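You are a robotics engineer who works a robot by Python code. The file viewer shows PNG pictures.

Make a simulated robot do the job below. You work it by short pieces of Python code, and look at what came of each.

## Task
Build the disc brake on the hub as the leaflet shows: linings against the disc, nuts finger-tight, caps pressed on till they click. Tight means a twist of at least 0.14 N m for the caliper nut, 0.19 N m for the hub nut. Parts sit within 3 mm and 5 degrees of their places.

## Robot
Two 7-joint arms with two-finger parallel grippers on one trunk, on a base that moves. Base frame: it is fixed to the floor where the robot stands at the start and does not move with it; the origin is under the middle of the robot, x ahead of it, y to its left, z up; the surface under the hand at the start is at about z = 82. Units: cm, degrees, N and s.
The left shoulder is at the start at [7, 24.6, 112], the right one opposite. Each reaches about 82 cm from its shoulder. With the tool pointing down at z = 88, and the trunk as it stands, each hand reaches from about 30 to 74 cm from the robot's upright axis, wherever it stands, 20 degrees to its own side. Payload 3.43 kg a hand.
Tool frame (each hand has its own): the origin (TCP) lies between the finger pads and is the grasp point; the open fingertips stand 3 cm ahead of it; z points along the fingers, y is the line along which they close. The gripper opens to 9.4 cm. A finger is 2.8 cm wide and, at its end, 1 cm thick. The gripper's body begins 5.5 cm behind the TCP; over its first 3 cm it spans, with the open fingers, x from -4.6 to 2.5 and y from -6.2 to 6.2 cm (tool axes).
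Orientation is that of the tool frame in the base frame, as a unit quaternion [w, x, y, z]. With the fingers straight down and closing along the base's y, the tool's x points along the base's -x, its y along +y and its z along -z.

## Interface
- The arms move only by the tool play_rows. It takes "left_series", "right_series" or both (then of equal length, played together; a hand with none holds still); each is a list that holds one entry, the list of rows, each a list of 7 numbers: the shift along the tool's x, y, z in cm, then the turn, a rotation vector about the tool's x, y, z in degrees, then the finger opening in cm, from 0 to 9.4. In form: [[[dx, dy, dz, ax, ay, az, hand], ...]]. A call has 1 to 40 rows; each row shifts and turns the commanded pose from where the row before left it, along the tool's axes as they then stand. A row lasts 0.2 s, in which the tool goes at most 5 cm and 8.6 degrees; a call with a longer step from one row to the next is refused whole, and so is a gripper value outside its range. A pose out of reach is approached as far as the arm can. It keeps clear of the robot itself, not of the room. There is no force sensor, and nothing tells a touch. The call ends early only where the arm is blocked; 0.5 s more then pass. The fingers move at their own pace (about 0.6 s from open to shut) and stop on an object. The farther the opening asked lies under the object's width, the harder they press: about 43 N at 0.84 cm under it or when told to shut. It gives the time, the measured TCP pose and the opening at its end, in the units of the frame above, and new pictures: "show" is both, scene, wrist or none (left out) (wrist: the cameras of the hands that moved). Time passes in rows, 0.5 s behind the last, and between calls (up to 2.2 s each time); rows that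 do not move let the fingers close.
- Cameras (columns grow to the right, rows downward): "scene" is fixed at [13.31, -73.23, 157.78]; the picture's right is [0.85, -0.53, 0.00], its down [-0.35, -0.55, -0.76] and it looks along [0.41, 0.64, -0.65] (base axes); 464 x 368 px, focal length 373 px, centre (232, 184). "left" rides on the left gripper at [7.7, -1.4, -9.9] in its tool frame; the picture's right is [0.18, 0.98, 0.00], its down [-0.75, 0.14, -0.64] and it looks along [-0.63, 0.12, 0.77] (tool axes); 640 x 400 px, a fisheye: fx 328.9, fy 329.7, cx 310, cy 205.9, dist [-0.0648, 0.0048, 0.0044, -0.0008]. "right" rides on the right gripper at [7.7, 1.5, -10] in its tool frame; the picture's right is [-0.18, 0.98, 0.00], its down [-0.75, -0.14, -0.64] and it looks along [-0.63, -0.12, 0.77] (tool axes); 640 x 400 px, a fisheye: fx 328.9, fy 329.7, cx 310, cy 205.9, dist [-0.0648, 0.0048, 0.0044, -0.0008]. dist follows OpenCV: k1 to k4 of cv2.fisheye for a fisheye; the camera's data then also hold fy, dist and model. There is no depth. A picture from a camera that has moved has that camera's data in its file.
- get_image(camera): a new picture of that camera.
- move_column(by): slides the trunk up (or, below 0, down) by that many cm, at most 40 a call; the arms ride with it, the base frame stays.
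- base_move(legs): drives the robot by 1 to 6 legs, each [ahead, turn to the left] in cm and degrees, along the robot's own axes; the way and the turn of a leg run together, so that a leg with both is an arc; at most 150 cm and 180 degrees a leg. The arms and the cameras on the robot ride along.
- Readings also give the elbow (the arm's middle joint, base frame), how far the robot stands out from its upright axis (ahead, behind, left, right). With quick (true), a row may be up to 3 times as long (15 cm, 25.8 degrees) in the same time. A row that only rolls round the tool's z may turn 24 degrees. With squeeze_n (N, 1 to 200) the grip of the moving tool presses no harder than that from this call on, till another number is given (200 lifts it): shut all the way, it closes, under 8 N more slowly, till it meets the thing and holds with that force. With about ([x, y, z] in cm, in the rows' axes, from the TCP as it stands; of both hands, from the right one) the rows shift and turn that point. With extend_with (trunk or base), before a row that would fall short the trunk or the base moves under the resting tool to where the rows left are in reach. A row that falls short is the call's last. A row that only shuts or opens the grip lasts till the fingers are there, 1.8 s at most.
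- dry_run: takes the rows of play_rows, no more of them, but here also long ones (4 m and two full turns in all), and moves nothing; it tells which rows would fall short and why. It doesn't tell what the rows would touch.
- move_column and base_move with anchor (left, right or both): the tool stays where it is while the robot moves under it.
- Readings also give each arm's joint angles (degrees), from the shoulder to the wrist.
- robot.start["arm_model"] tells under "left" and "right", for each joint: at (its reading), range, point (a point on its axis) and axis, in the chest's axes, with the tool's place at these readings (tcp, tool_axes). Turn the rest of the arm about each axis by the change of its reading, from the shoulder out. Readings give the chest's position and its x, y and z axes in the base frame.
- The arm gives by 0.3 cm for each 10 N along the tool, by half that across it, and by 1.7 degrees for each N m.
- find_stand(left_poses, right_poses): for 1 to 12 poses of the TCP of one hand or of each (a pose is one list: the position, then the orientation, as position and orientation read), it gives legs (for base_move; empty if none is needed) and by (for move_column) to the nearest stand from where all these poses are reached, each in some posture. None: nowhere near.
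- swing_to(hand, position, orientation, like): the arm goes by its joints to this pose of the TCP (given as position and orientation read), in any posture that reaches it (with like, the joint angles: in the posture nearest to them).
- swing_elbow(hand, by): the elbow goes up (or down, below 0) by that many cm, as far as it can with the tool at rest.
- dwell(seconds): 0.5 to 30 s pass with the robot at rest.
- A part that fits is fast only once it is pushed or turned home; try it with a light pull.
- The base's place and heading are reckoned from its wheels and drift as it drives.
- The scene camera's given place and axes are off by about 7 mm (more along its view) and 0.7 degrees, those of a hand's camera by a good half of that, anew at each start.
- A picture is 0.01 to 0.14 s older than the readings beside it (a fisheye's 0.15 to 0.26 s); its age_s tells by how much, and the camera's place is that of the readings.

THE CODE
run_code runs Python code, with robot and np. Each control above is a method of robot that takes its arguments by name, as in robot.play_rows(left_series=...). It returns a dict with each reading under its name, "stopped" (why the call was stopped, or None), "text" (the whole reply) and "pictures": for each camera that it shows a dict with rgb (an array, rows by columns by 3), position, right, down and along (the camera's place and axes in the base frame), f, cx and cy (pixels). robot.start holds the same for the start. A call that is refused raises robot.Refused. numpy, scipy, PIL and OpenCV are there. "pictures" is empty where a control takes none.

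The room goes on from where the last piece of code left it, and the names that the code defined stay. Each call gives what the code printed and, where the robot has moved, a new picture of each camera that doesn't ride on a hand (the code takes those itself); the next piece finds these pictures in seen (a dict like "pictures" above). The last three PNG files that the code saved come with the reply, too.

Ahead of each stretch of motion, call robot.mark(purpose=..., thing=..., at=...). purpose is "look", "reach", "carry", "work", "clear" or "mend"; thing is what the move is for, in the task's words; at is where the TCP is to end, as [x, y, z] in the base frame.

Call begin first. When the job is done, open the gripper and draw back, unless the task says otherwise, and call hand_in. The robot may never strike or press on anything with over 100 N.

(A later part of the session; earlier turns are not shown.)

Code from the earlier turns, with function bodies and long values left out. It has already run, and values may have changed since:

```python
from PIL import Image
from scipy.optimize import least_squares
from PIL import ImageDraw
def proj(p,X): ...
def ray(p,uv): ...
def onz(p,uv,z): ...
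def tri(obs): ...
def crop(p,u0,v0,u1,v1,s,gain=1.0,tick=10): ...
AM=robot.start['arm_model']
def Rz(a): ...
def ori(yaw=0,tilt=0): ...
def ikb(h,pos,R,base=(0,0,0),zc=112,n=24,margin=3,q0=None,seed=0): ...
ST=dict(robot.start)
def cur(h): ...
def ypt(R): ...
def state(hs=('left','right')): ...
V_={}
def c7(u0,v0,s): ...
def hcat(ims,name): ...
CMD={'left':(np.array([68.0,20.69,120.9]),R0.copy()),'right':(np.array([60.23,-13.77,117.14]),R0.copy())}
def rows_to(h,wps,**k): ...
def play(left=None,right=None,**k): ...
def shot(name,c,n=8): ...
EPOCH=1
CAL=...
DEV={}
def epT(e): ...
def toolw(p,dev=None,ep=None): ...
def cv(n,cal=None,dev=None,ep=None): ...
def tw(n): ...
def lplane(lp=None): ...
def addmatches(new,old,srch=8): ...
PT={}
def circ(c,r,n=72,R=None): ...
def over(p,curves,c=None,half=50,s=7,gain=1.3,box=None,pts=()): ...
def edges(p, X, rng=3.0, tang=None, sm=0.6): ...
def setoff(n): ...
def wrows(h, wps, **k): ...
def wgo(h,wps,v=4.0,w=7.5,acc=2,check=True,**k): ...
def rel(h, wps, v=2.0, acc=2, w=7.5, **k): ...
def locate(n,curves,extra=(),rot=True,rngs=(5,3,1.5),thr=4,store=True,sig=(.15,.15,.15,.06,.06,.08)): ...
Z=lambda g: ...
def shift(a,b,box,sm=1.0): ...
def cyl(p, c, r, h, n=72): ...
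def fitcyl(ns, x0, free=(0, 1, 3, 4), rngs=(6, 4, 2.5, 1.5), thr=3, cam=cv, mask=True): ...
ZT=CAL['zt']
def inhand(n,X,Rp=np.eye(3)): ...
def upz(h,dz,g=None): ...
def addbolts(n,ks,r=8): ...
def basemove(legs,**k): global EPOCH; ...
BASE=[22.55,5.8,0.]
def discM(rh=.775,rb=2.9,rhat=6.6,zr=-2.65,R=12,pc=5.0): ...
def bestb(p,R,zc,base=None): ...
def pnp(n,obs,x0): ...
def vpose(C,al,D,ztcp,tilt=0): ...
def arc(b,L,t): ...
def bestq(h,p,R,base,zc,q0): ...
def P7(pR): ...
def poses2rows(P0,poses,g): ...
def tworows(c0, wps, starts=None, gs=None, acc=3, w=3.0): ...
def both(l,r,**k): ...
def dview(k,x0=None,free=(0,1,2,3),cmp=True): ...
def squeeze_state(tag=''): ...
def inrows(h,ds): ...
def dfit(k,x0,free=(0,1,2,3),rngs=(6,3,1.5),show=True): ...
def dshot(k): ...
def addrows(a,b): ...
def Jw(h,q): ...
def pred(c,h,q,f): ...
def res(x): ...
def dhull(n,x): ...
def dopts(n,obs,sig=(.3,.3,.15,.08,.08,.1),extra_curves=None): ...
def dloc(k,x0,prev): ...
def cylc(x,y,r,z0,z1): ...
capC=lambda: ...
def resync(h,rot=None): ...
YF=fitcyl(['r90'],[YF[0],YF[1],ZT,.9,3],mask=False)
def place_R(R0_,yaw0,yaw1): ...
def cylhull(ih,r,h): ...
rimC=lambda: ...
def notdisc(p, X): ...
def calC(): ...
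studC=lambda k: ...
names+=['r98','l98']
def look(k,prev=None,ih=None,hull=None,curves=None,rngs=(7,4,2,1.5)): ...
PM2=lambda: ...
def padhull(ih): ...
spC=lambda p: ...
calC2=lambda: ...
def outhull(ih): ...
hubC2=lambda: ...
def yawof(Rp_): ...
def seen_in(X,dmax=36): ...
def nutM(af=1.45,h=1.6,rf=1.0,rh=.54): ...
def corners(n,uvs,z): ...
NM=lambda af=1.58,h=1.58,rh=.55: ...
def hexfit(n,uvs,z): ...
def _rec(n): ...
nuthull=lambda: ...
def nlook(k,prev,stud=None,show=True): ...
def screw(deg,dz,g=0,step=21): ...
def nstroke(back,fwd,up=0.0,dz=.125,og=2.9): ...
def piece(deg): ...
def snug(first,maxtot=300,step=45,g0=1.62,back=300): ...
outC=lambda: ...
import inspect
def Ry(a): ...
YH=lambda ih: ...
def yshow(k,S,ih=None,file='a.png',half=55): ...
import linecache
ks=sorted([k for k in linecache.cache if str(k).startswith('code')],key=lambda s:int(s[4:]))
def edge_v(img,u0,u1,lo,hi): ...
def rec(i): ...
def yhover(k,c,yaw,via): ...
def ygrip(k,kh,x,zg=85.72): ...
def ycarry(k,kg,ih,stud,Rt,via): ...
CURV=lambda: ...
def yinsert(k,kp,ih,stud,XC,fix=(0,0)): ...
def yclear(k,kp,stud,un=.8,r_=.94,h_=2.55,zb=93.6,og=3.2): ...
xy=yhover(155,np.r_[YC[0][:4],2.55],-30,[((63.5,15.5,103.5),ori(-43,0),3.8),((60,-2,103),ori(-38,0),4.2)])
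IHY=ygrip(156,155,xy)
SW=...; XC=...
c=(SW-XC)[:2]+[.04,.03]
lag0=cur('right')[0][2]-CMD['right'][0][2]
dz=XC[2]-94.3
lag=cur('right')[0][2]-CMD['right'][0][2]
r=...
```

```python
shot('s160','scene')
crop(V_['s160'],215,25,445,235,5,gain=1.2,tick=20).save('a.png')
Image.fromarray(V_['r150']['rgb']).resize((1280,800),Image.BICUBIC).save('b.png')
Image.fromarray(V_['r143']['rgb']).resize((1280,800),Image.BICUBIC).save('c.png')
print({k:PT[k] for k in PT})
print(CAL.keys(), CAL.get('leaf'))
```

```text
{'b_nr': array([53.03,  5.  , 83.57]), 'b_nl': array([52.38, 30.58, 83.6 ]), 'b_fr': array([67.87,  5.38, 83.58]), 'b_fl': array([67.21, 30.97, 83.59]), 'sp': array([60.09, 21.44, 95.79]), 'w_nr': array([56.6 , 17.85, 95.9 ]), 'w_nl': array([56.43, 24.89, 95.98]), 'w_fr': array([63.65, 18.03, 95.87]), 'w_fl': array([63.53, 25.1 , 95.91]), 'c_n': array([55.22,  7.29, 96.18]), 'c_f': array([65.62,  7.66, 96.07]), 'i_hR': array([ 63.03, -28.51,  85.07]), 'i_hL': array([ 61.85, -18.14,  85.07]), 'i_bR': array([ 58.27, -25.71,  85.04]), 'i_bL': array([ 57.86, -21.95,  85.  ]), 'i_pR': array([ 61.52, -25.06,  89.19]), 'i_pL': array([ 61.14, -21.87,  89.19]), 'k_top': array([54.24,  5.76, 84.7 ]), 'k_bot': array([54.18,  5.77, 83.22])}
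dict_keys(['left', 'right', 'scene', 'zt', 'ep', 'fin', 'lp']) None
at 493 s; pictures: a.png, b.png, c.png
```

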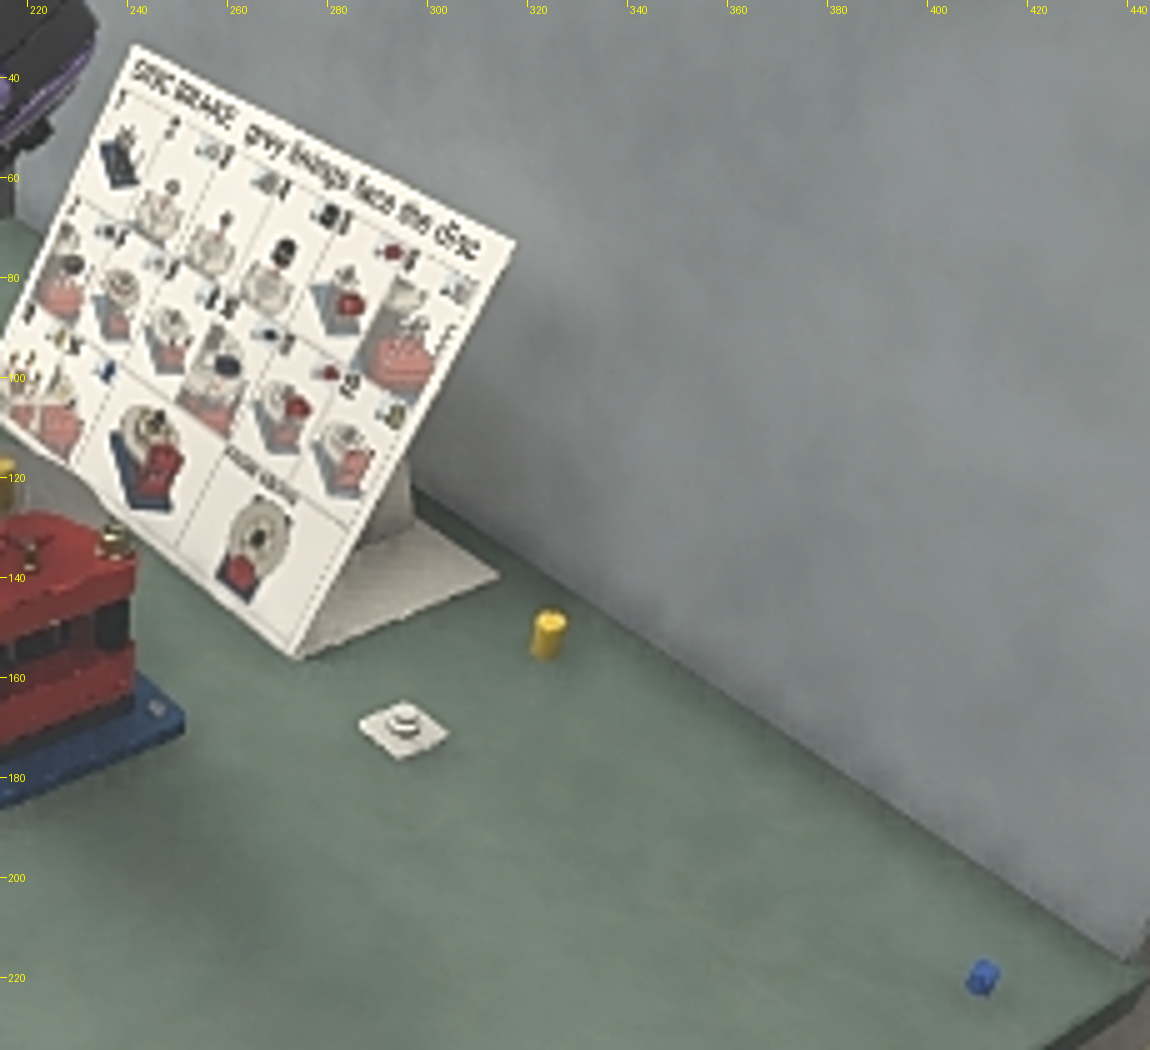

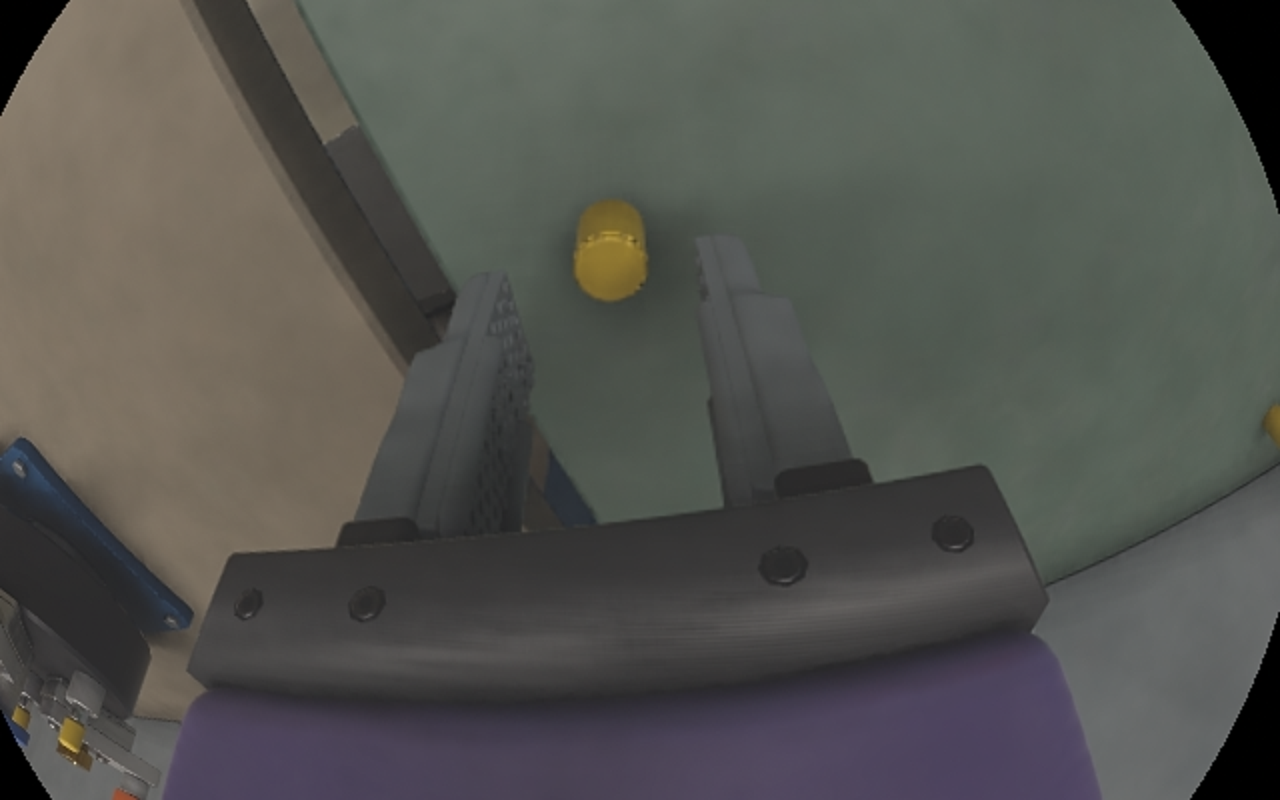

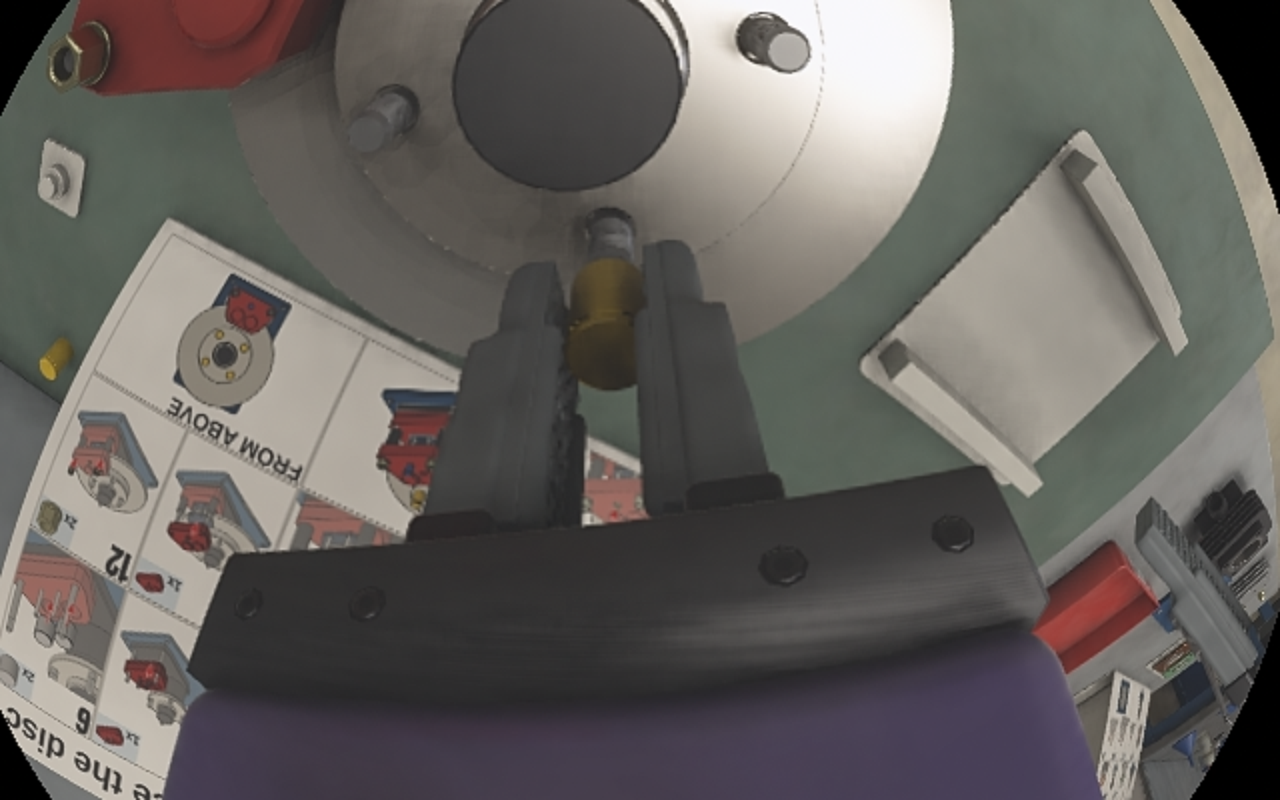

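```python
ps=cv('s160'); f5=c7(215,25,5)
o,u_,v_,n_=lplane()
def onleaf(p,uv):
    d=ray(p,uv); d=np.ravel(d); s=((o-p['position'])@n_)/(d@n_); return p['position']+s*d
print('leaf bottom right',onleaf(ps,f5(296,657)),'top right',onleaf(ps,f5(516,241)),'top left',onleaf(ps,f5(134,44)))
print('foot corners',onz(ps,f5(300,659),ZT),onz(ps,f5(501,576),ZT))
print('r143 corner',onleaf(cv('r143'),(169/2-.25,219/2-.25)),onleaf(cv('r143'),(15/2-.25,545/2-.25)))
print('yellow',onz(ps,f5(548,634),ZT+1.28),'blue',onz(ps,f5(983,978),ZT+.75))
print('wall foot',onz(ps,f5(700,674),ZT),onz(ps,f5(1120,957),ZT))
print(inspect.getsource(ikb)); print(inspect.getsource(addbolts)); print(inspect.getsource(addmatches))
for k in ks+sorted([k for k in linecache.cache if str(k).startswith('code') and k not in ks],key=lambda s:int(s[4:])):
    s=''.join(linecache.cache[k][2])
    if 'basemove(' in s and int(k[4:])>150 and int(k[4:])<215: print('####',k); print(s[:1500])
```

```text
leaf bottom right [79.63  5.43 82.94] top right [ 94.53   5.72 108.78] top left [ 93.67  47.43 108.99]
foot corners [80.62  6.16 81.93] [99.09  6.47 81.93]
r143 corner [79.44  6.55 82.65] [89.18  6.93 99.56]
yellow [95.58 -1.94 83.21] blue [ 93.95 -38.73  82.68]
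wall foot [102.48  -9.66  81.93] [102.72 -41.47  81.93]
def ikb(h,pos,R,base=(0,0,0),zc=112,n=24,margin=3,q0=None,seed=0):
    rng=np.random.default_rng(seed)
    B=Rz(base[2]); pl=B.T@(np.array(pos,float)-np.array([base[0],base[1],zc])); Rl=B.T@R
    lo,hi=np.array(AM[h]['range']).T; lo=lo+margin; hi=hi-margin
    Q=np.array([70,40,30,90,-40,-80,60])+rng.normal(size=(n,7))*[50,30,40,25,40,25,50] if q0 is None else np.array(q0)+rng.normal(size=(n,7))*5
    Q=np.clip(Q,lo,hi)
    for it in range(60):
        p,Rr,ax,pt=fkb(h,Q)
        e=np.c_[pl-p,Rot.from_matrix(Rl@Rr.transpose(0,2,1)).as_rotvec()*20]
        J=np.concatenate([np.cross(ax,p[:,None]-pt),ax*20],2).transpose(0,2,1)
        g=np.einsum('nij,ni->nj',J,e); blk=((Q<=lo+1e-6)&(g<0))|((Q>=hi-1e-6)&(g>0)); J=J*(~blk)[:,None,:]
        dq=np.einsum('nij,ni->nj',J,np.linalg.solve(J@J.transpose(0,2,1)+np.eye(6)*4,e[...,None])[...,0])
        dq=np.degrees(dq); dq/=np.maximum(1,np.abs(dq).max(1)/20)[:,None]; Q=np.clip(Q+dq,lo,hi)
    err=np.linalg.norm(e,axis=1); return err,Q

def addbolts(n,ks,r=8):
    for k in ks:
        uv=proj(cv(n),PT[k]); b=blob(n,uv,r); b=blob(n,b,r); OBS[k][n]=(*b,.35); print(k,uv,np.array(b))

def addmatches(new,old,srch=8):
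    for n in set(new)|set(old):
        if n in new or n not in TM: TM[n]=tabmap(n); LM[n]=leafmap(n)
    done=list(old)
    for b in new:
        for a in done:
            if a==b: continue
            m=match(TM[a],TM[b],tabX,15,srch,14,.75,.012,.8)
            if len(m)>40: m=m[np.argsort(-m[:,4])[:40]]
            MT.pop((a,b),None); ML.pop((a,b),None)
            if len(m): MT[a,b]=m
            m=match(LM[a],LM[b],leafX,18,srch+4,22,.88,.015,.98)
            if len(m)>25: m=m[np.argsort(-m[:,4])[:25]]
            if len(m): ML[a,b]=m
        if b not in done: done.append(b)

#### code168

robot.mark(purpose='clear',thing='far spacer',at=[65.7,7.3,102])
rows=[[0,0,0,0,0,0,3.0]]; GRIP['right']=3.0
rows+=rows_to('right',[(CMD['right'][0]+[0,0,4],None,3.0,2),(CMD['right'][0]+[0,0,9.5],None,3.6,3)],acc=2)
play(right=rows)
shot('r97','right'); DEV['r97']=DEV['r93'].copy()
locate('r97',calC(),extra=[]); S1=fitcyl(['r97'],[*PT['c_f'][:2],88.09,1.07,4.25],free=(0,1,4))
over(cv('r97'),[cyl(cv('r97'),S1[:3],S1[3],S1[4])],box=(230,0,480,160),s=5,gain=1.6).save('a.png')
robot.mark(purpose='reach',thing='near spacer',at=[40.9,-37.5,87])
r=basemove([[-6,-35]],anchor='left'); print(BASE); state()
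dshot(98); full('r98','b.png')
at 493 s; pictures: none, as the robot has not moved
```

```python
RF=ori(35,20)
for nm,P,R_ in (('yellow',[95.4,-1.5,85.7],RF),('blue',[94.2,-38.4,85.5],ori(-10,15)),('w_nr',[56.6,17.85,97.3],ori(46,20)),('bleed',[60.4,8.4,99],ori(0,15))):
    e,Q=ikb('right',P,R_,base=(30.87,6.69,0),zc=126); print(nm,np.sort(e)[:3].round(2))
robot.mark(purpose='reach',thing='yellow cap',at=[94.7,-2,85.7])
r=wgo('right',[((56.8,22.5,103.8),ori(-38,2),3.8),((62,4,104),ori(0,12),4.2),((70,-9,98),RF,4.2)],w=8)
if r is not None and not r['stopped']:
    r=basemove([[14,0]]); print(BASE); state()
    shot('r161','right'); DEV['r161']=np.zeros(6); shot('l161','left'); DEV['l161']=np.zeros(6)
    Image.fromarray(V_['r161']['rgb']).save('a.png'); Image.fromarray(V_['l161']['rgb']).save('b.png')
```

```text
yellow [0. 0. 0.]
blue [0. 0. 0.]
w_nr [0. 0. 0.]
bleed [0. 0. 0.]
right cmd [70.1  -8.85 98.1 ] meas-cmd [-0.    0.03 -0.2 ] rot [ 0.01 -0.17  0.09] gap 4.19 q [103.  46.  58. 106. -82. -56.  43.] chest z 125.97
None [31.15, 6.81, -0.2] [31.26, 6.9, 126.03]
left meas-cmd [ 0.37 -0.08 -0.26] [ 0.14  0.12 -0.2 ]
right meas-cmd [ 0.39 -0.17 -0.2 ] [ 0.01  0.09 -0.36]
[np.float64(30.86687220266306), np.float64(6.688156393926538), 0.0]
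left [ 66.3   43.04 102.99] yaw,tilt,roll [-75.7   40.04   0.15] gap 9.38 q [123.2, 117.4, 51.0, 123.0, -43.8, -88.8, -43.8] elb [29.72, 58.06, 118.21]
right [84.49 -9.02 97.9 ] yaw,tilt,roll [34.61 19.93  0.07] gap 4.19 q [102.9, 45.5, 58.0, 105.9, -82.5, -55.7, 42.9] elb [59.81, -36.49, 129.11]
base [31.15, 6.81, -0.2] chest [31.26, 6.9, 126.03] t 497.6 stopped None
at 498 s; pictures: scene, a.png, b.png
```

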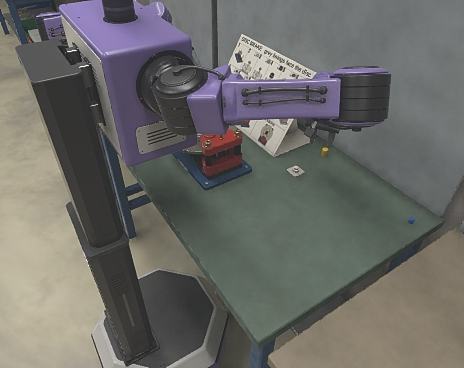

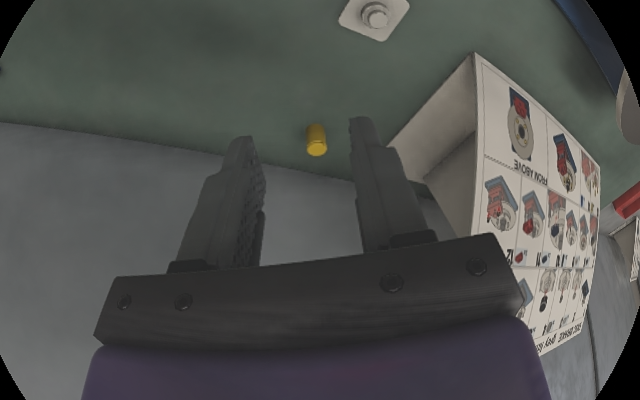

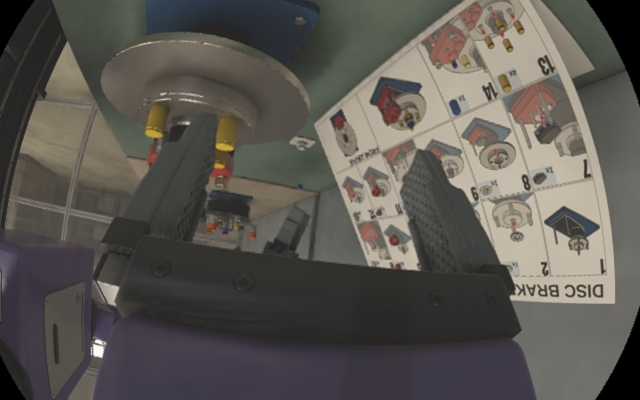

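```python
print(EPOCH,CAL['ep'][EPOCH-1],len(names)); import copy, time
CALbak=copy.deepcopy(CAL); PTbak=copy.deepcopy(PT); DEVbak=copy.deepcopy(DEV)
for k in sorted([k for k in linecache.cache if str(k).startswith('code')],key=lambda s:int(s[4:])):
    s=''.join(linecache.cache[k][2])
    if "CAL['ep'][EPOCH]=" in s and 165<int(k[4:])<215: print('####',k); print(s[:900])
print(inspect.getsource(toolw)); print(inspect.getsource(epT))
x=fitcyl(['r161'],YF,free=(0,1),rngs=(8,5,3,1.5))
print('corner',onleaf(cv('r161'),(474.5,53)),onleaf(cv('l161'),(315,122)))
over(cv('r161'),[cyl(cv('r161'),x[:3],.94,2.55)],x[:3],half=30,s=8).save('a.png')
```

```text
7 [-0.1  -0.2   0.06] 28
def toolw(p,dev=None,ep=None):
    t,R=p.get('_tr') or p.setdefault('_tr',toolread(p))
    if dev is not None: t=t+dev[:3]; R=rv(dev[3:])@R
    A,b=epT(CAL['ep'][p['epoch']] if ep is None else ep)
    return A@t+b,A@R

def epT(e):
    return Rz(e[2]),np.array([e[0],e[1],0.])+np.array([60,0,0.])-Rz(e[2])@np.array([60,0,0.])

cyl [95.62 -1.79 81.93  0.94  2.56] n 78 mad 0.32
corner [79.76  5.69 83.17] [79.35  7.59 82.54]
at 498 s; pictures: a.png
```

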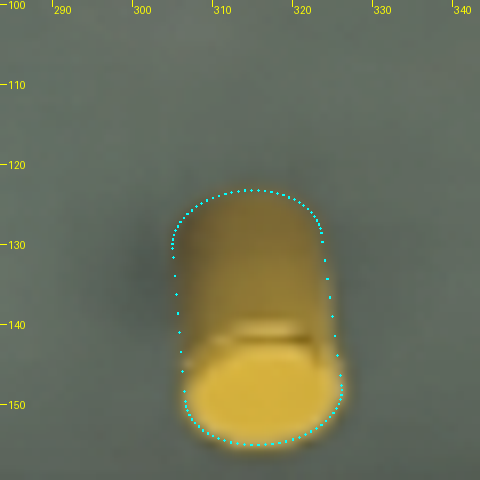

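```python
for h in CMD:
    CMD[h]=(CMD[h][0]+[.39,-.15 if h=='right' else 0,0],Rz(-.3)@CMD[h][1])
V_['r161']['cmd']=CMD['right']; setoff('r161')
YF2=x.copy(); zt_=RF[:,2]
G=np.r_[x[:2],ZT+1.7]-2.2*zt_; print(G)
robot.mark(purpose='reach',thing='yellow cap',at=[float(a) for a in G])
r=wgo('right',[(G-4*zt_,RF,4.2,3.0)])
shot('r162','right'); DEV['r162']=np.zeros(6)
x=fitcyl(['r162'],YF2,free=(0,1),rngs=(8,5,3,1.5)); print(tw('r162')[0],inhand('r162',np.r_[x[:2],ZT+1.7])[0])
hcat([over(cv('r162'),[cyl(cv('r162'),x[:3],.94,2.55)],x[:3]+[0,0,1],half=40,s=5),Image.fromarray(V_['r162']['rgb'])],'a.png')
```

```text
r161 tool [84.29 -9.11 97.89] [34.74 19.87  0.05] off [-0.2  -0.11 -0.21] [-0.03  0.13  0.06]
[95.01 -2.22 85.7 ]
right cmd [94.09 -2.9  89.67] meas-cmd [-0.05 -0.02  0.19] rot [-0.04  0.22 -0.2 ] gap 4.19 q [ 86.  21.  63.  68. -75. -50.  28.] chest z 126.02
cyl [95.52 -1.74 81.93  0.94  2.56] n 71 mad 0.34
[93.88 -3.05 89.83] [0.14 0.13 6.54]
at 500 s; pictures: scene, a.png
```

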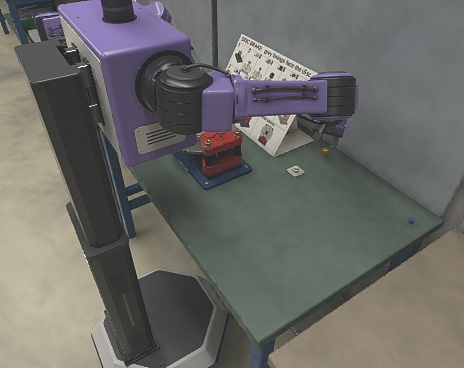

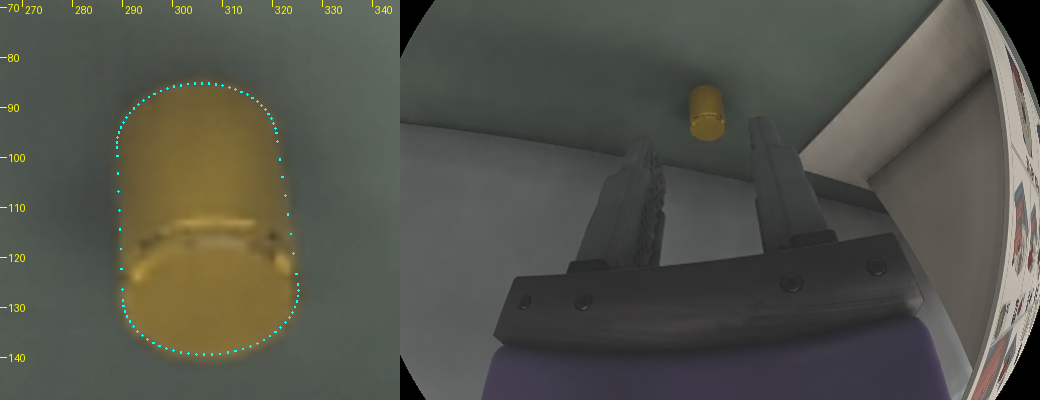

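```python
t,R=tw('r162'); d=np.r_[x[:2],ZT+1.72]-2.2*R[:,2]-t; p,Rc=CMD['right']
r=play(right=rows_to('right',[(p+d,Rc,3.0,1.8)],acc=2)+Z(0),squeeze_n=200)
n='r163'; shot(n,'right'); DEV[n]=np.zeros(6)
y=fitcyl([n],[x[0],x[1],81.93,.94,2.55],free=(0,1),mask=False); y2=fitcyl([n],y,free=(0,1,2),mask=False)
a,b=inhand(n,y[:3]),inhand(n,y2[:3]); print('in hand',a[0],b[0],tw(n)[0],ypt(tw(n)[1])); p=cv(n)
hcat([over(p,[cyl(p,y[:3],y[3],y[4])],y[:3]+[0,0,1],half=45,s=8,gain=1.8)],'b.png')
```

```text
right cmd [95.12 -2.02 85.56] meas-cmd [-0.27  0.12  0.1 ] rot [-0.01  0.11 -0.21] gap 1.81 q [ 80.  16.  65.  57. -74. -48.  22.] chest z 126.02
cyl [95.48 -1.6  81.93  0.94  2.55] n 51 mad 0.38
cyl [95.17 -1.76 82.3   0.94  2.55] n 60 mad 0.32
in hand [ 0.53 -0.03  3.88] [0.73 0.02 3.41] [94.79 -2.05 85.76] [34.82 19.93  0.07]
at 502 s; pictures: scene, b.png
```

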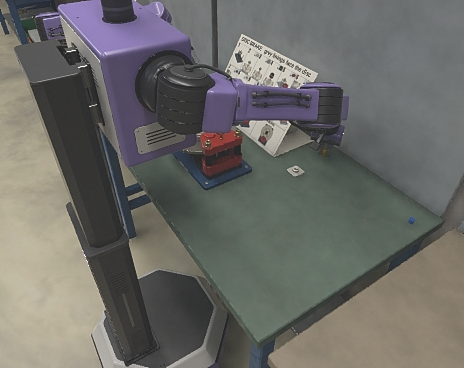

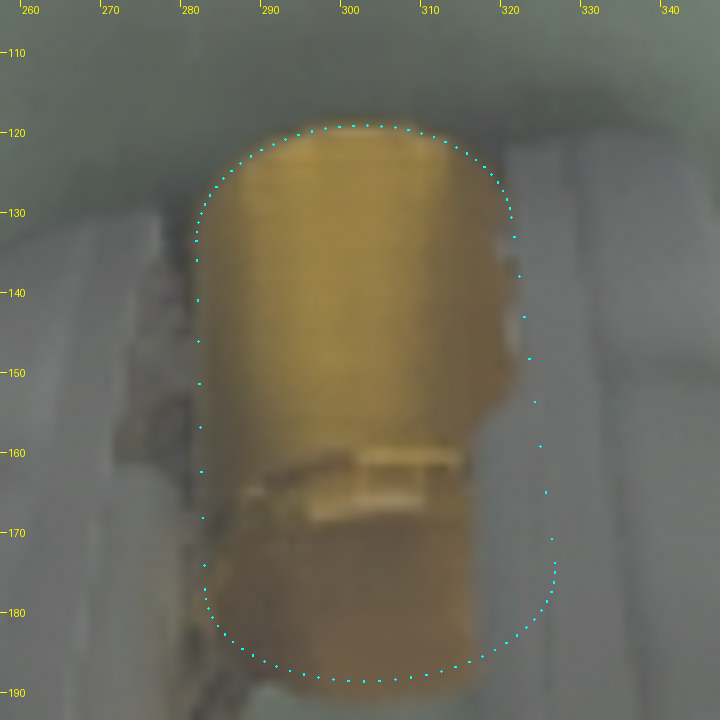

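```python
from scipy.spatial import ConvexHull
def silh(p,c,prof,Rm=np.eye(3),n=96):
    X=np.concatenate([circ([0,0,z],r,72) for r,z in prof])@Rm.T+c; uv=proj(p,X); hv=uv[ConvexHull(uv).vertices]
    return hv
def raydist(hv,c0,ang):
    # distance from c0 to the hull along the directions ang
    d=np.stack([np.cos(ang),np.sin(ang)],1); a=hv; b=np.roll(hv,-1,0); e=b-a; nn=np.stack([e[:,1],-e[:,0]],1); nn/=np.linalg.norm(nn,axis=1)[:,None]
    off=((a-c0)*nn).sum(1); den=d@nn.T; s=np.where(den>1e-6,off/np.maximum(den,1e-6),1e9); i=s.argmin(1); return s.min(1),nn[i]
from scipy.ndimage import map_coordinates as mc, gaussian_filter as gfl
def colr(img,kind):
    a=img.astype(float); return (a[...,0]+a[...,1])/2-a[...,2] if kind=='y' else a[...,2]-(a[...,0]+a[...,1])/2
def sedges(n,hv,kind='y',rng=3,N=72,lum=False):
    c0=hv.mean(0); ang=np.arange(N)/N*2*np.pi; s,nn=raydist(hv,c0,ang); P=c0+s[:,None]*np.stack([np.cos(ang),np.sin(ang)],1)
    ts=np.arange(-rng,rng+.01,.25); Q=P[:,None]+ts[None,:,None]*nn[:,None]
    im=V_[n]['rgb'].astype(float); g=gfl(im.mean(2) if lum else colr(im,kind),.6); v=mc(g,[Q[...,1],Q[...,0]],order=3); dv=-np.gradient(v,axis=1)/.25
    if lum: dv=np.abs(dv)
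    i=dv.argmax(1); ok=(i>0)&(i<len(ts)-1)&(dv.max(1)>2.0); return P+ts[i][:,None]*nn,ok,c0
def sres(hv,E):
    a=hv; e=np.roll(hv,-1,0)-a; nn=np.stack([e[:,1],-e[:,0]],1); nn/=np.linalg.norm(nn,axis=1)[:,None]
    return ((E[:,None]-a[None])*nn[None]).sum(2).max(1)
# shape fit: every view has its own position; the height is tied softly to the table / hat
views={'r141':[62.92,-34.68,81.93],'r150':[74.36,-38.02,81.93],'r155':[52.9,-38.57,81.93],'r161':[95.62,-1.79,81.93],'r162':[95.52,-1.74,81.93],'r149':[63.48,25.11,93.6],'r154':[63.75,17.95,93.6],'r159':[56.42,25.0,93.6],'l149':[63.48,25.11,93.65],'l159':[56.42,25.0,93.65]}
nm=list(views); x0=np.r_[.94,2.35,.8,2.65,np.ravel([views[k] for k in nm])]; xs=x0.copy(); cams={k:cv(k) for k in nm}
prof=lambda s:[(s[0],0),(s[0],s[1]),(s[2],s[3])]
for rng in (3,2):
    E={}
    for i,k in enumerate(nm):
        e,ok,_=sedges(k,silh(cams[k],xs[4+3*i:7+3*i],prof(xs)),rng=rng); E[k]=e[ok]
    def f(z): return np.concatenate([sres(silh(cams[k],z[4+3*i:7+3*i],prof(z)),E[k])*.5 for i,k in enumerate(nm)]+[(z[4:]-x0[4:])/np.tile([.3,.3,.1],len(nm)),(z[:4]-x0[:4])/.2])
    s=least_squares(f,xs,loss='soft_l1',f_scale=.4); xs=s.x
print(xs[:4]); YP=prof(xs)
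for i,k in enumerate(nm): print(k,xs[4+3*i:7+3*i],len(E[k]),np.std(sres(silh(cams[k],xs[4+3*i:7+3*i],YP),E[k])).round(2))
def sfit(n,c,prof,free=(0,1,2),kind='y',umax=None,Rm=np.eye(3),rngs=(4,2.5,2)):
    p=cv(n); c=np.array(c,float); free=list(free)
    for rng in rngs:
        e,ok,_=sedges(n,silh(p,c,prof,Rm),kind,rng)
        if umax: ok&=e[:,0]<umax
        def f(z):
            cc=c.copy(); cc[free]=z; return sres(silh(p,cc,prof,Rm),e[ok])
        s=least_squares(f,c[free],loss='soft_l1',f_scale=.4); c[free]=s.x
    print(n,'fit',c,'n',ok.sum(),'sd',np.std(s.fun).round(2),'in hand',inhand(n,c)[0]); return c,e[ok]
for k,c in (('r142',[63.0,-34.56,81.95]),('r151',[74.19,-37.94,81.95]),('r156',[52.9,-38.69,81.95]),('r163',[95.4,-1.65,82.05])):
    c,e=sfit(k,c,YP,umax=313)
im=crop(V_['r163'],265,110,340,200,8,gain=1.8); d=ImageDraw.Draw(im)
for q in (silh(cv('r163'),c,YP)-[265,110]+.5)*8: d.ellipse([*(q-1),*(q+1)],fill='cyan')
for q in (e-[265,110]+.5)*8: d.ellipse([*(q-1),*(q+1)],fill='red')
im.save('a.png')
```

```text
[0.93 2.35 0.93 2.61]
r141 [ 62.96 -34.68  81.78] 71 0.24
r150 [ 74.35 -38.02  81.91] 72 0.23
r155 [ 52.89 -38.55  81.95] 72 0.28
r161 [95.62 -1.78 81.92] 72 0.17
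r162 [95.44 -1.77 82.  ] 72 0.22
r149 [63.49 25.14 93.61] 69 0.52
r154 [63.75 17.99 93.6 ] 72 0.4
r159 [56.44 25.   93.62] 72 0.34
l149 [63.61 25.11 93.66] 72 0.2
l159 [56.52 24.95 93.67] 72 0.19
r142 fit [ 62.97 -34.52  81.99] n 42 sd 0.52 in hand [-0.06  0.    3.64]
r151 fit [ 74.12 -37.87  82.06] n 43 sd 0.58 in hand [0.28 0.04 3.57]
r156 fit [ 52.82 -38.58  82.14] n 43 sd 0.42 in hand [ 0.1  -0.01  3.65]
r163 fit [95.22 -1.73 82.22] n 31 sd 0.4 in hand [0.7  0.01 3.51]
at 502 s; pictures: a.png
```

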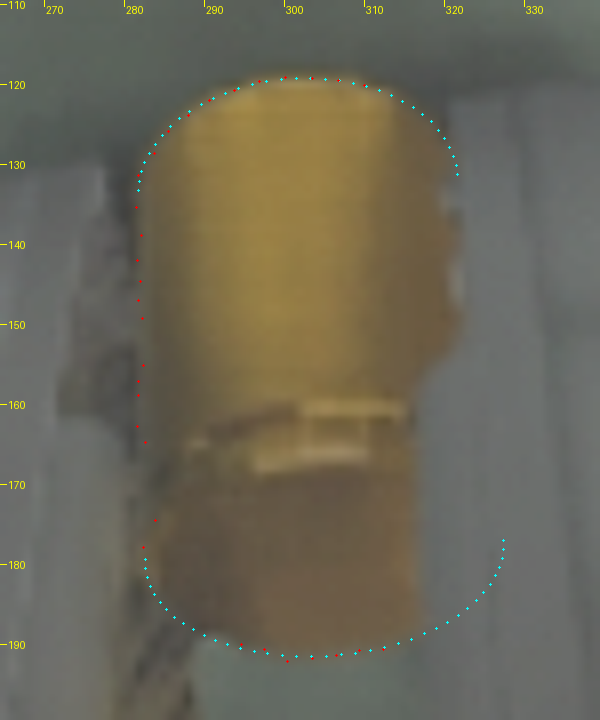

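```python
t,R=tw('r163'); IHY=(np.array([.65,0,3.62]),R.T)
SW=np.array(PT['w_nr'],float)
def carry_rows(yaw):
    Rt=Rz(yaw-ypt(R)[0])@R; TT=SW+[0,0,1.3]-Rt@IHY[0]
    return Rt,TT,[(t+[-.8,-.6,3],None,0,2.5),((82,-8,102),R,0),((63,8,104.5),Rt,0),(TT+[.8,-1.5,3],Rt,0),(TT,Rt,0,1.5)]
for yaw in (46,):
    Rt,TT,wp=carry_rows(yaw); rows=wrows('right',wp+[(TT-[0,0,4.6],Rt,0,1.5)]); print(yaw,TT,len(rows),robot.dry_run(right_series=[rows])['text'][:700])
print(ST['stands out'])
# trunk front, from the left camera and the scene
print(tri([(cv('l161'),(93,255))]*1+[(cv('l161'),(93,256))]) if False else '')
shot('s164','scene'); crop(V_['s164'],20,0,260,200,5).save('a.png')
```

```text
46 [ 56.17  17.4  100.82] 24 every row is in reach
[67.1, 27.2, 58.0, 37.8]
at 502 s; pictures: scene, a.png
```

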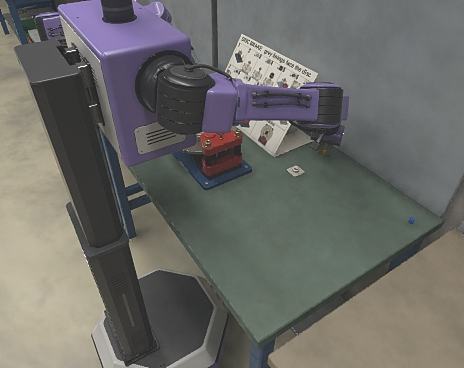

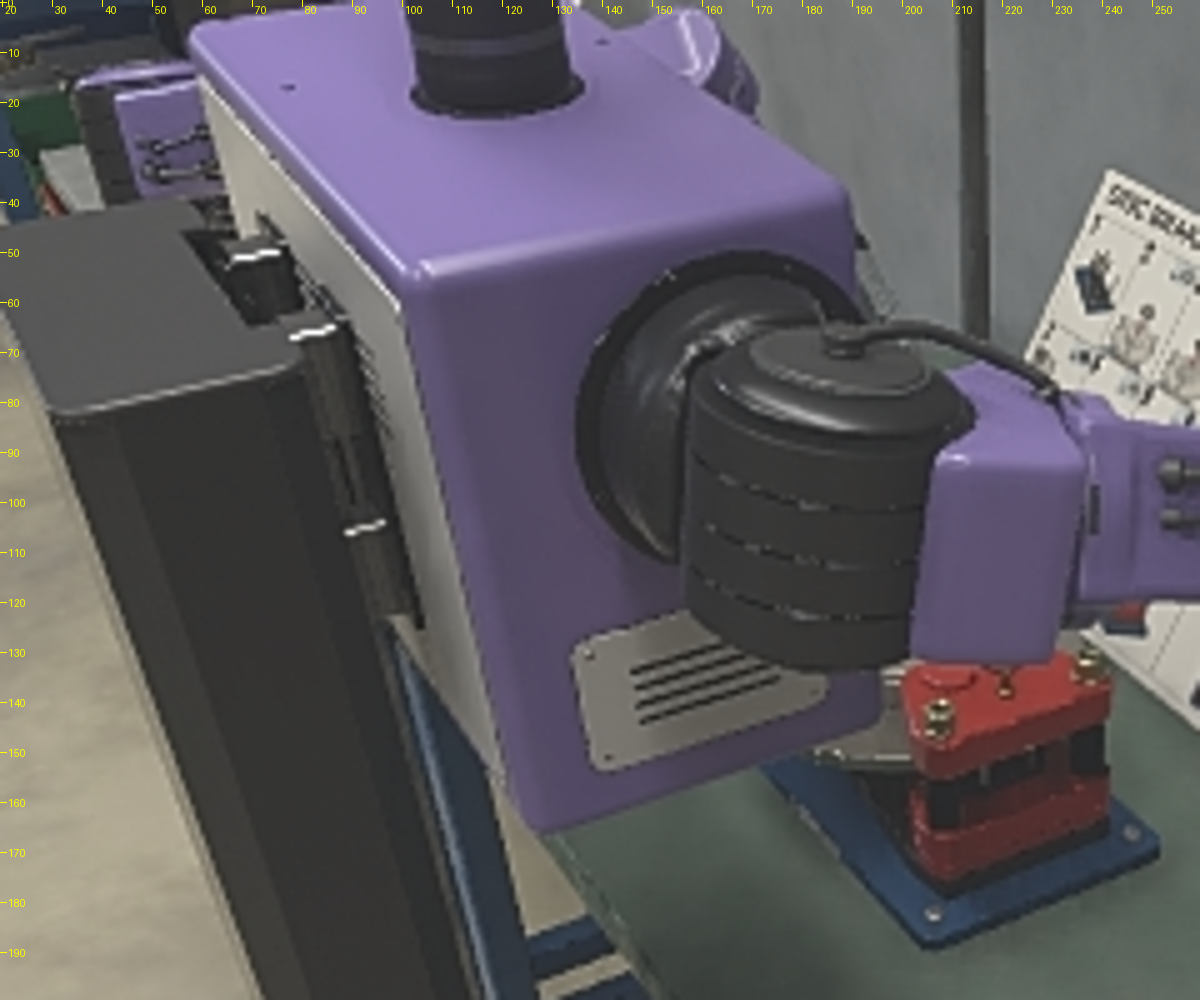

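```python
ps=cv('s164'); f5=c7(20,0,5)
def ony(p,uv,y):
    d=np.ravel(ray(p,uv)); return p['position']+d*(y-p['position'][1])/d[1]
def onzz(p,uv,z):
    d=np.ravel(ray(p,uv)); return p['position']+d*(z-p['position'][2])/d[2]
for y in (-6,-8,-10,-12):
    a=ony(ps,f5(845,185),y); b=ony(ps,f5(880,720),y); c_=ony(ps,f5(415,275),y); print(y,a,b,c_,'far back',onzz(ps,f5(190,35),c_[2]))
for yaw in (46,-134):
    Rt=Rz(yaw-ypt(R)[0])@R; TT=SW+[0,0,-2.3]-Rt@IHY[0]
    e,Q=ikb('right',TT,Rt,base=(31.26,6.7,0),zc=126); ok=e<.05; print(yaw,'wrist',TT-19*Rt[:,2],'cam',TT+Rt@[7.7,1.5,-10],ok.sum()); print(Q[ok][:5].round())
print(AM['right']['range'])
```

```text
-6 [ 45.7   -6.   132.21] [ 45.44  -6.   107.11] [ 28.66  -6.   132.21] far back [ 28.78  28.61 132.21]
-8 [ 44.74  -8.   132.97] [ 44.49  -8.   108.62] [ 28.21  -8.   132.97] far back [ 28.32  25.58 132.97]
-10 [ 43.78 -10.   133.73] [ 43.53 -10.   110.12] [ 27.75 -10.   133.74] far back [ 27.86  22.55 133.74]
-12 [ 42.81 -12.   134.49] [ 42.58 -12.   111.63] [ 27.29 -12.   134.5 ] far back [ 27.4   19.52 134.5 ]
46 wrist [ 51.69  12.72 115.09] cam [ 47.7   10.77 104.  ] 24
[[ 95.  -1.  68. 123. -97. -79. 109.]
 [131. -20.  58. 123. -95. -39. 114.]
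 [131. -20.  58. 123. -95. -39. 114.]
 [131. -20.  58. 123. -95. -39. 114.]
 [121. -14.  60. 123. -95. -51. 113.]]
-134 wrist [ 61.51  22.97 115.09] cam [ 65.49  24.93 104.  ] 8
[[  84.  -11.   76.   90.  -45. -108.  -91.]
 [  78.  -10.   81.   90.  -47. -116.  -85.]
 [  51.  -10.  100.   90.  -42. -161.  -57.]
 [  51.  -10.  100.   90.  -42. -161.  -57.]
 [  80.  -10.   80.   90.  -46. -114.  -87.]]
[[-66.0, 170.0], [-23.0, 147.0], [-147.0, 147.0], [2.0, 144.0], [-164.0, 164.0], [-164.0, 164.0], [-172.0, 172.0]]
at 502 s; pictures: none, as the robot has not moved
```

```python
Rt,TT,wp=carry_rows(58)
rows=wrows('right',wp); txt=robot.dry_run(right_series=[rows])['text']; print(txt[:200])
robot.mark(purpose='carry',thing='yellow cap',at=[float(TT[0]),float(TT[1]),float(TT[2]-3.6)])
if 'every row is in reach' in txt:
    lg=np.interp(np.arange(len(rows)),[0,len(rows)-6,len(rows)-1],[9.4,9.4,3.0])
    r=play(right=rows,left=[[0,0,0,0,0,0,float(g)] for g in lg])
    n='r165'; shot(n,'right'); DEV[n]=np.zeros(6); shot('l165','left'); DEV['l165']=np.zeros(6)
    YTOP=lambda:[circ(c_,.93,24) for c_ in ([63.53,25.12,96.22],[63.7,18.0,96.22],[56.45,24.97,96.22])]
    FREE=[]
    t5,R5=locate(n,CURV()+YTOP(),extra=[YH(IHY)],rngs=(9,6,4,2,1.5),sig=(.4,.4,.2,.06,.06,.15))
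    XC=t5+R5@IHY[0]; print('cap',XC,'axis',(R5@IHY[1])[:,2],'corr',SW-XC)
    hcat([over(cv(n),CURV()+YTOP()+[circ(SW,.48,24),circ([SW[0],SW[1],93.58],.58,24)],box=(120,0,520,300),s=3,gain=1.3)],'a.png')
    crop(V_['l165'],130,70,290,210,6,gain=1.4).save('b.png')
```

```text
every row is in reach
left cmd [ 66.32  43.12 103.25] meas-cmd [-0.28 -0.05 -0.03] rot [ 0.16 -0.04  0.16] gap 3.05 q [123. 117.  51. 123. -44. -89. -44.] chest z 125.87
right cmd [ 56.47  17.42 101.04] meas-cmd [-0.33 -0.01  0.17] rot [-0.15 -0.17 -0.2 ] gap 1.81 q [110.  -0.  69. 126. -90. -64.  93.] chest z 125.87
r165 tool [ 56.02  17.16 101.33] [58.08 19.89 -0.23] dev [ 0.05 -0.06  0.11  0.    0.04  0.15] n 166 mad 0.36 | tool-cmd [-0.46 -0.26  0.3 ] [-0.21 -0.09  0.04]
cap [56.36 17.68 97.71] axis [-0.  0.  1.] corr [ 0.24  0.17 -1.81]
at 507 s; pictures: scene, a.png, b.png
```

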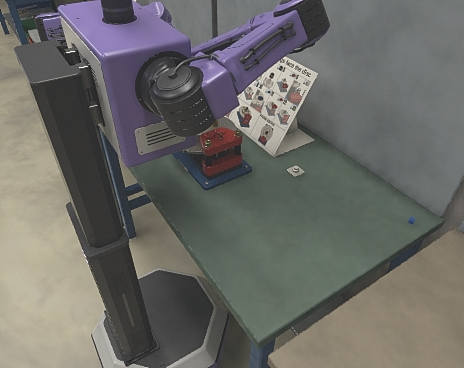

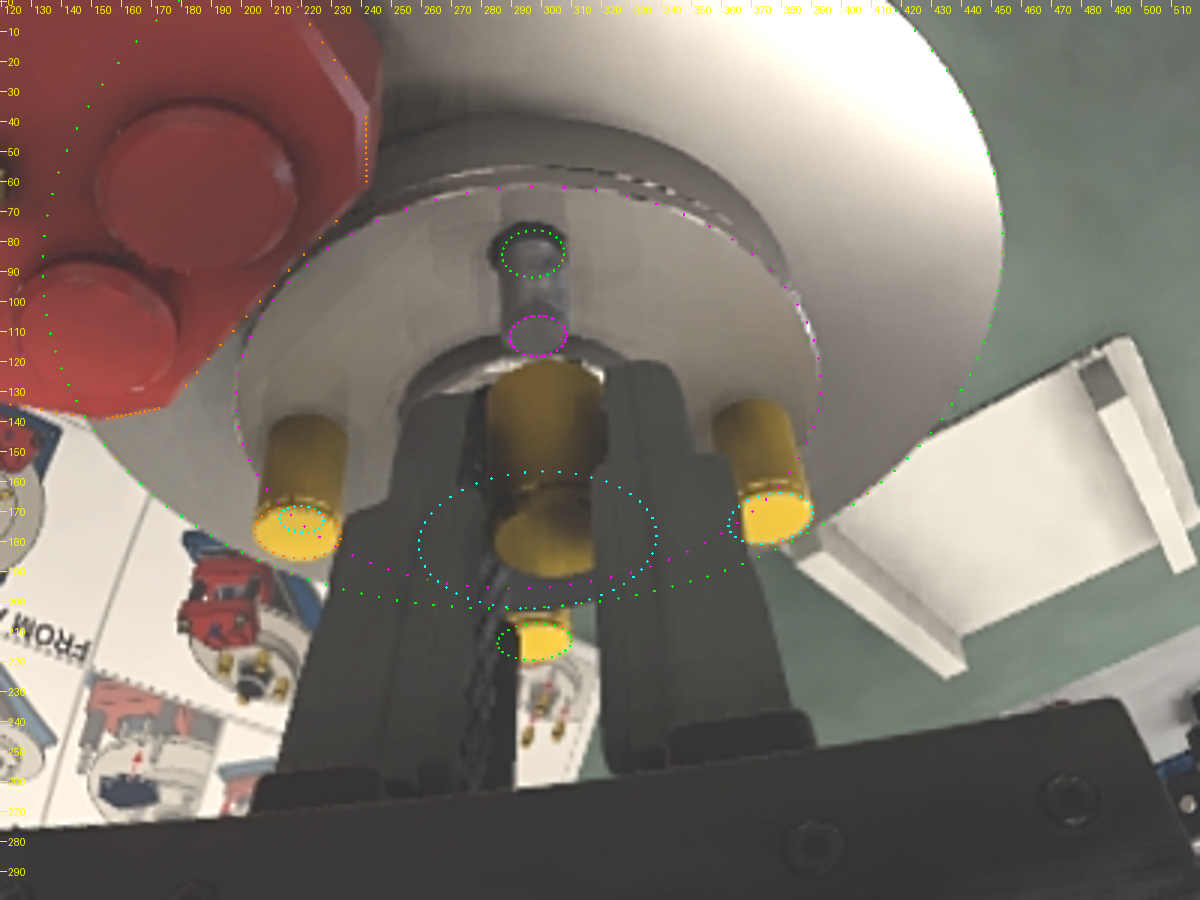

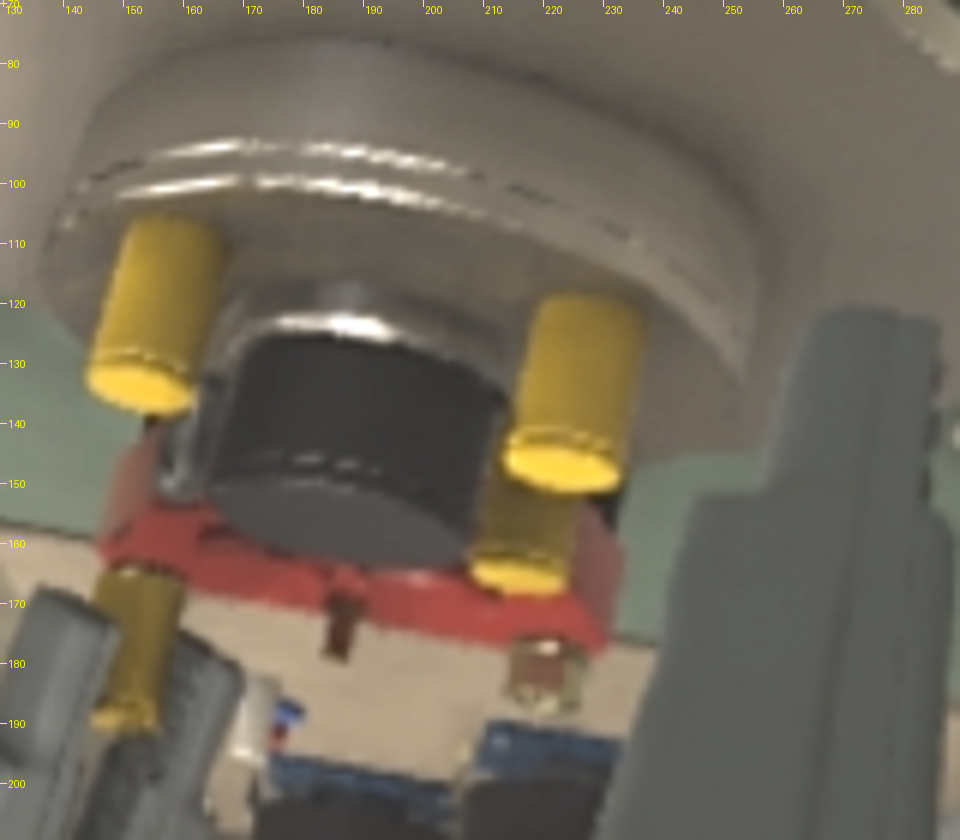

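```python
CAPS={'w_fl':np.array([63.53,25.12,93.6]),'w_fr':np.array([63.7,18.0,93.6]),'w_nl':np.array([56.45,24.97,93.6])}
def lreg(m,d0=None):
    d=np.zeros(6) if d0 is None else d0.copy()
    for rng in (5,3,2):
        p=cv(m,dev=d); E={}
        for k in ('w_fl','w_nl'):
            e,ok,_=sedges(m,silh(p,CAPS[k],YP),rng=rng); E[k]=e[ok]
        X=np.concatenate(capC()[:1]+rimC()[:1] if not isinstance(rimC()[0],tuple) else capC()[:1]+[rimC()[0][0]]); e2,n2,s2=edges(p,X,rng); uv=proj(p,X); k2=(s2>6)&(uv[:,1]<150)|((s2>6)&(X[:,2]>96))
        def f(z):
            q=cv(m,dev=z); return np.concatenate([sres(silh(q,CAPS[k],YP),E[k]) for k in E]+[((proj(q,X)-e2)*n2).sum(1)[k2]*.6,z/np.array([.3,.3,.2,.15,.15,.15])])
        s=least_squares(f,d,loss='cauchy',f_scale=.5); d=s.x
    DEV[m]=d; print(m,'dev',d,'mad',np.median(np.abs(s.fun)).round(2)*1.48)
lreg('l165')
def twofit(k,c,prof,kind='y',Rm=np.eye(3),lsel=None,umax=313,wl=1.0):
    ns=['r%s'%k,'l%s'%k]; c=np.array(c,float); ps_=[cv(n) for n in ns]
    for rng in (3,2):
        E=[]
        for n,p in zip(ns,ps_):
            e,ok,_=sedges(n,silh(p,c,prof,Rm),kind,rng)
            ok&=(e[:,0]<umax) if n[0]=='r' else lsel(e)
            E.append(e[ok])
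        s=least_squares(lambda z:np.concatenate([sres(silh(p,z,prof,Rm),e)*w for p,e,w in zip(ps_,E,(1,wl))]),c,loss='soft_l1',f_scale=.4); c=s.x
    print('two-view',c,[len(e) for e in E],np.std(s.fun).round(2),'in hand',inhand(ns[0],c)[0]); return c,E
c2,E=twofit(165,XC,YP,lsel=lambda e:(e[:,1]<171.5)|(e[:,1]>188),wl=1.5)
def showsil(n,items,box,s,E=None,gain=1.5):
    im=crop(V_[n],*box,s,gain=gain); d=ImageDraw.Draw(im); cols=['cyan','magenta','lime','orange']
    for i,(c,pr) in enumerate(items):
        hv=(silh(cv(n),c,pr)-box[:2]+.5)*s; d.line([tuple(q) for q in np.r_[hv,hv[:1]]],fill=cols[i%4],width=1)
    if E is not None:
        for q in (E-box[:2]+.5)*s: d.ellipse([*(q-1.5),*(q+1.5)],fill='red')
    return im
STP=[(.58,0),(.58,2.2),(.48,2.32)]; SB=np.r_[SW[:2],93.58]
hcat([showsil('r165',[(c2,YP),(SB,STP)],(265,65,340,200),6,E[0]),showsil('l165',[(c2,YP),(SB,STP),(CAPS['w_nl'],YP),(CAPS['w_fr'],YP),(CAPS['w_fl'],YP)],(135,100,240,200),8,E[1])],'a.png')
```

```text
l165 dev [ 0.02  0.22 -0.15  0.04  0.03 -0.02] mad 0.3256
two-view [56.4  17.75 97.65] [28, 30] 0.61 in hand [ 0.59 -0.    3.7 ]
at 507 s; pictures: a.png
```

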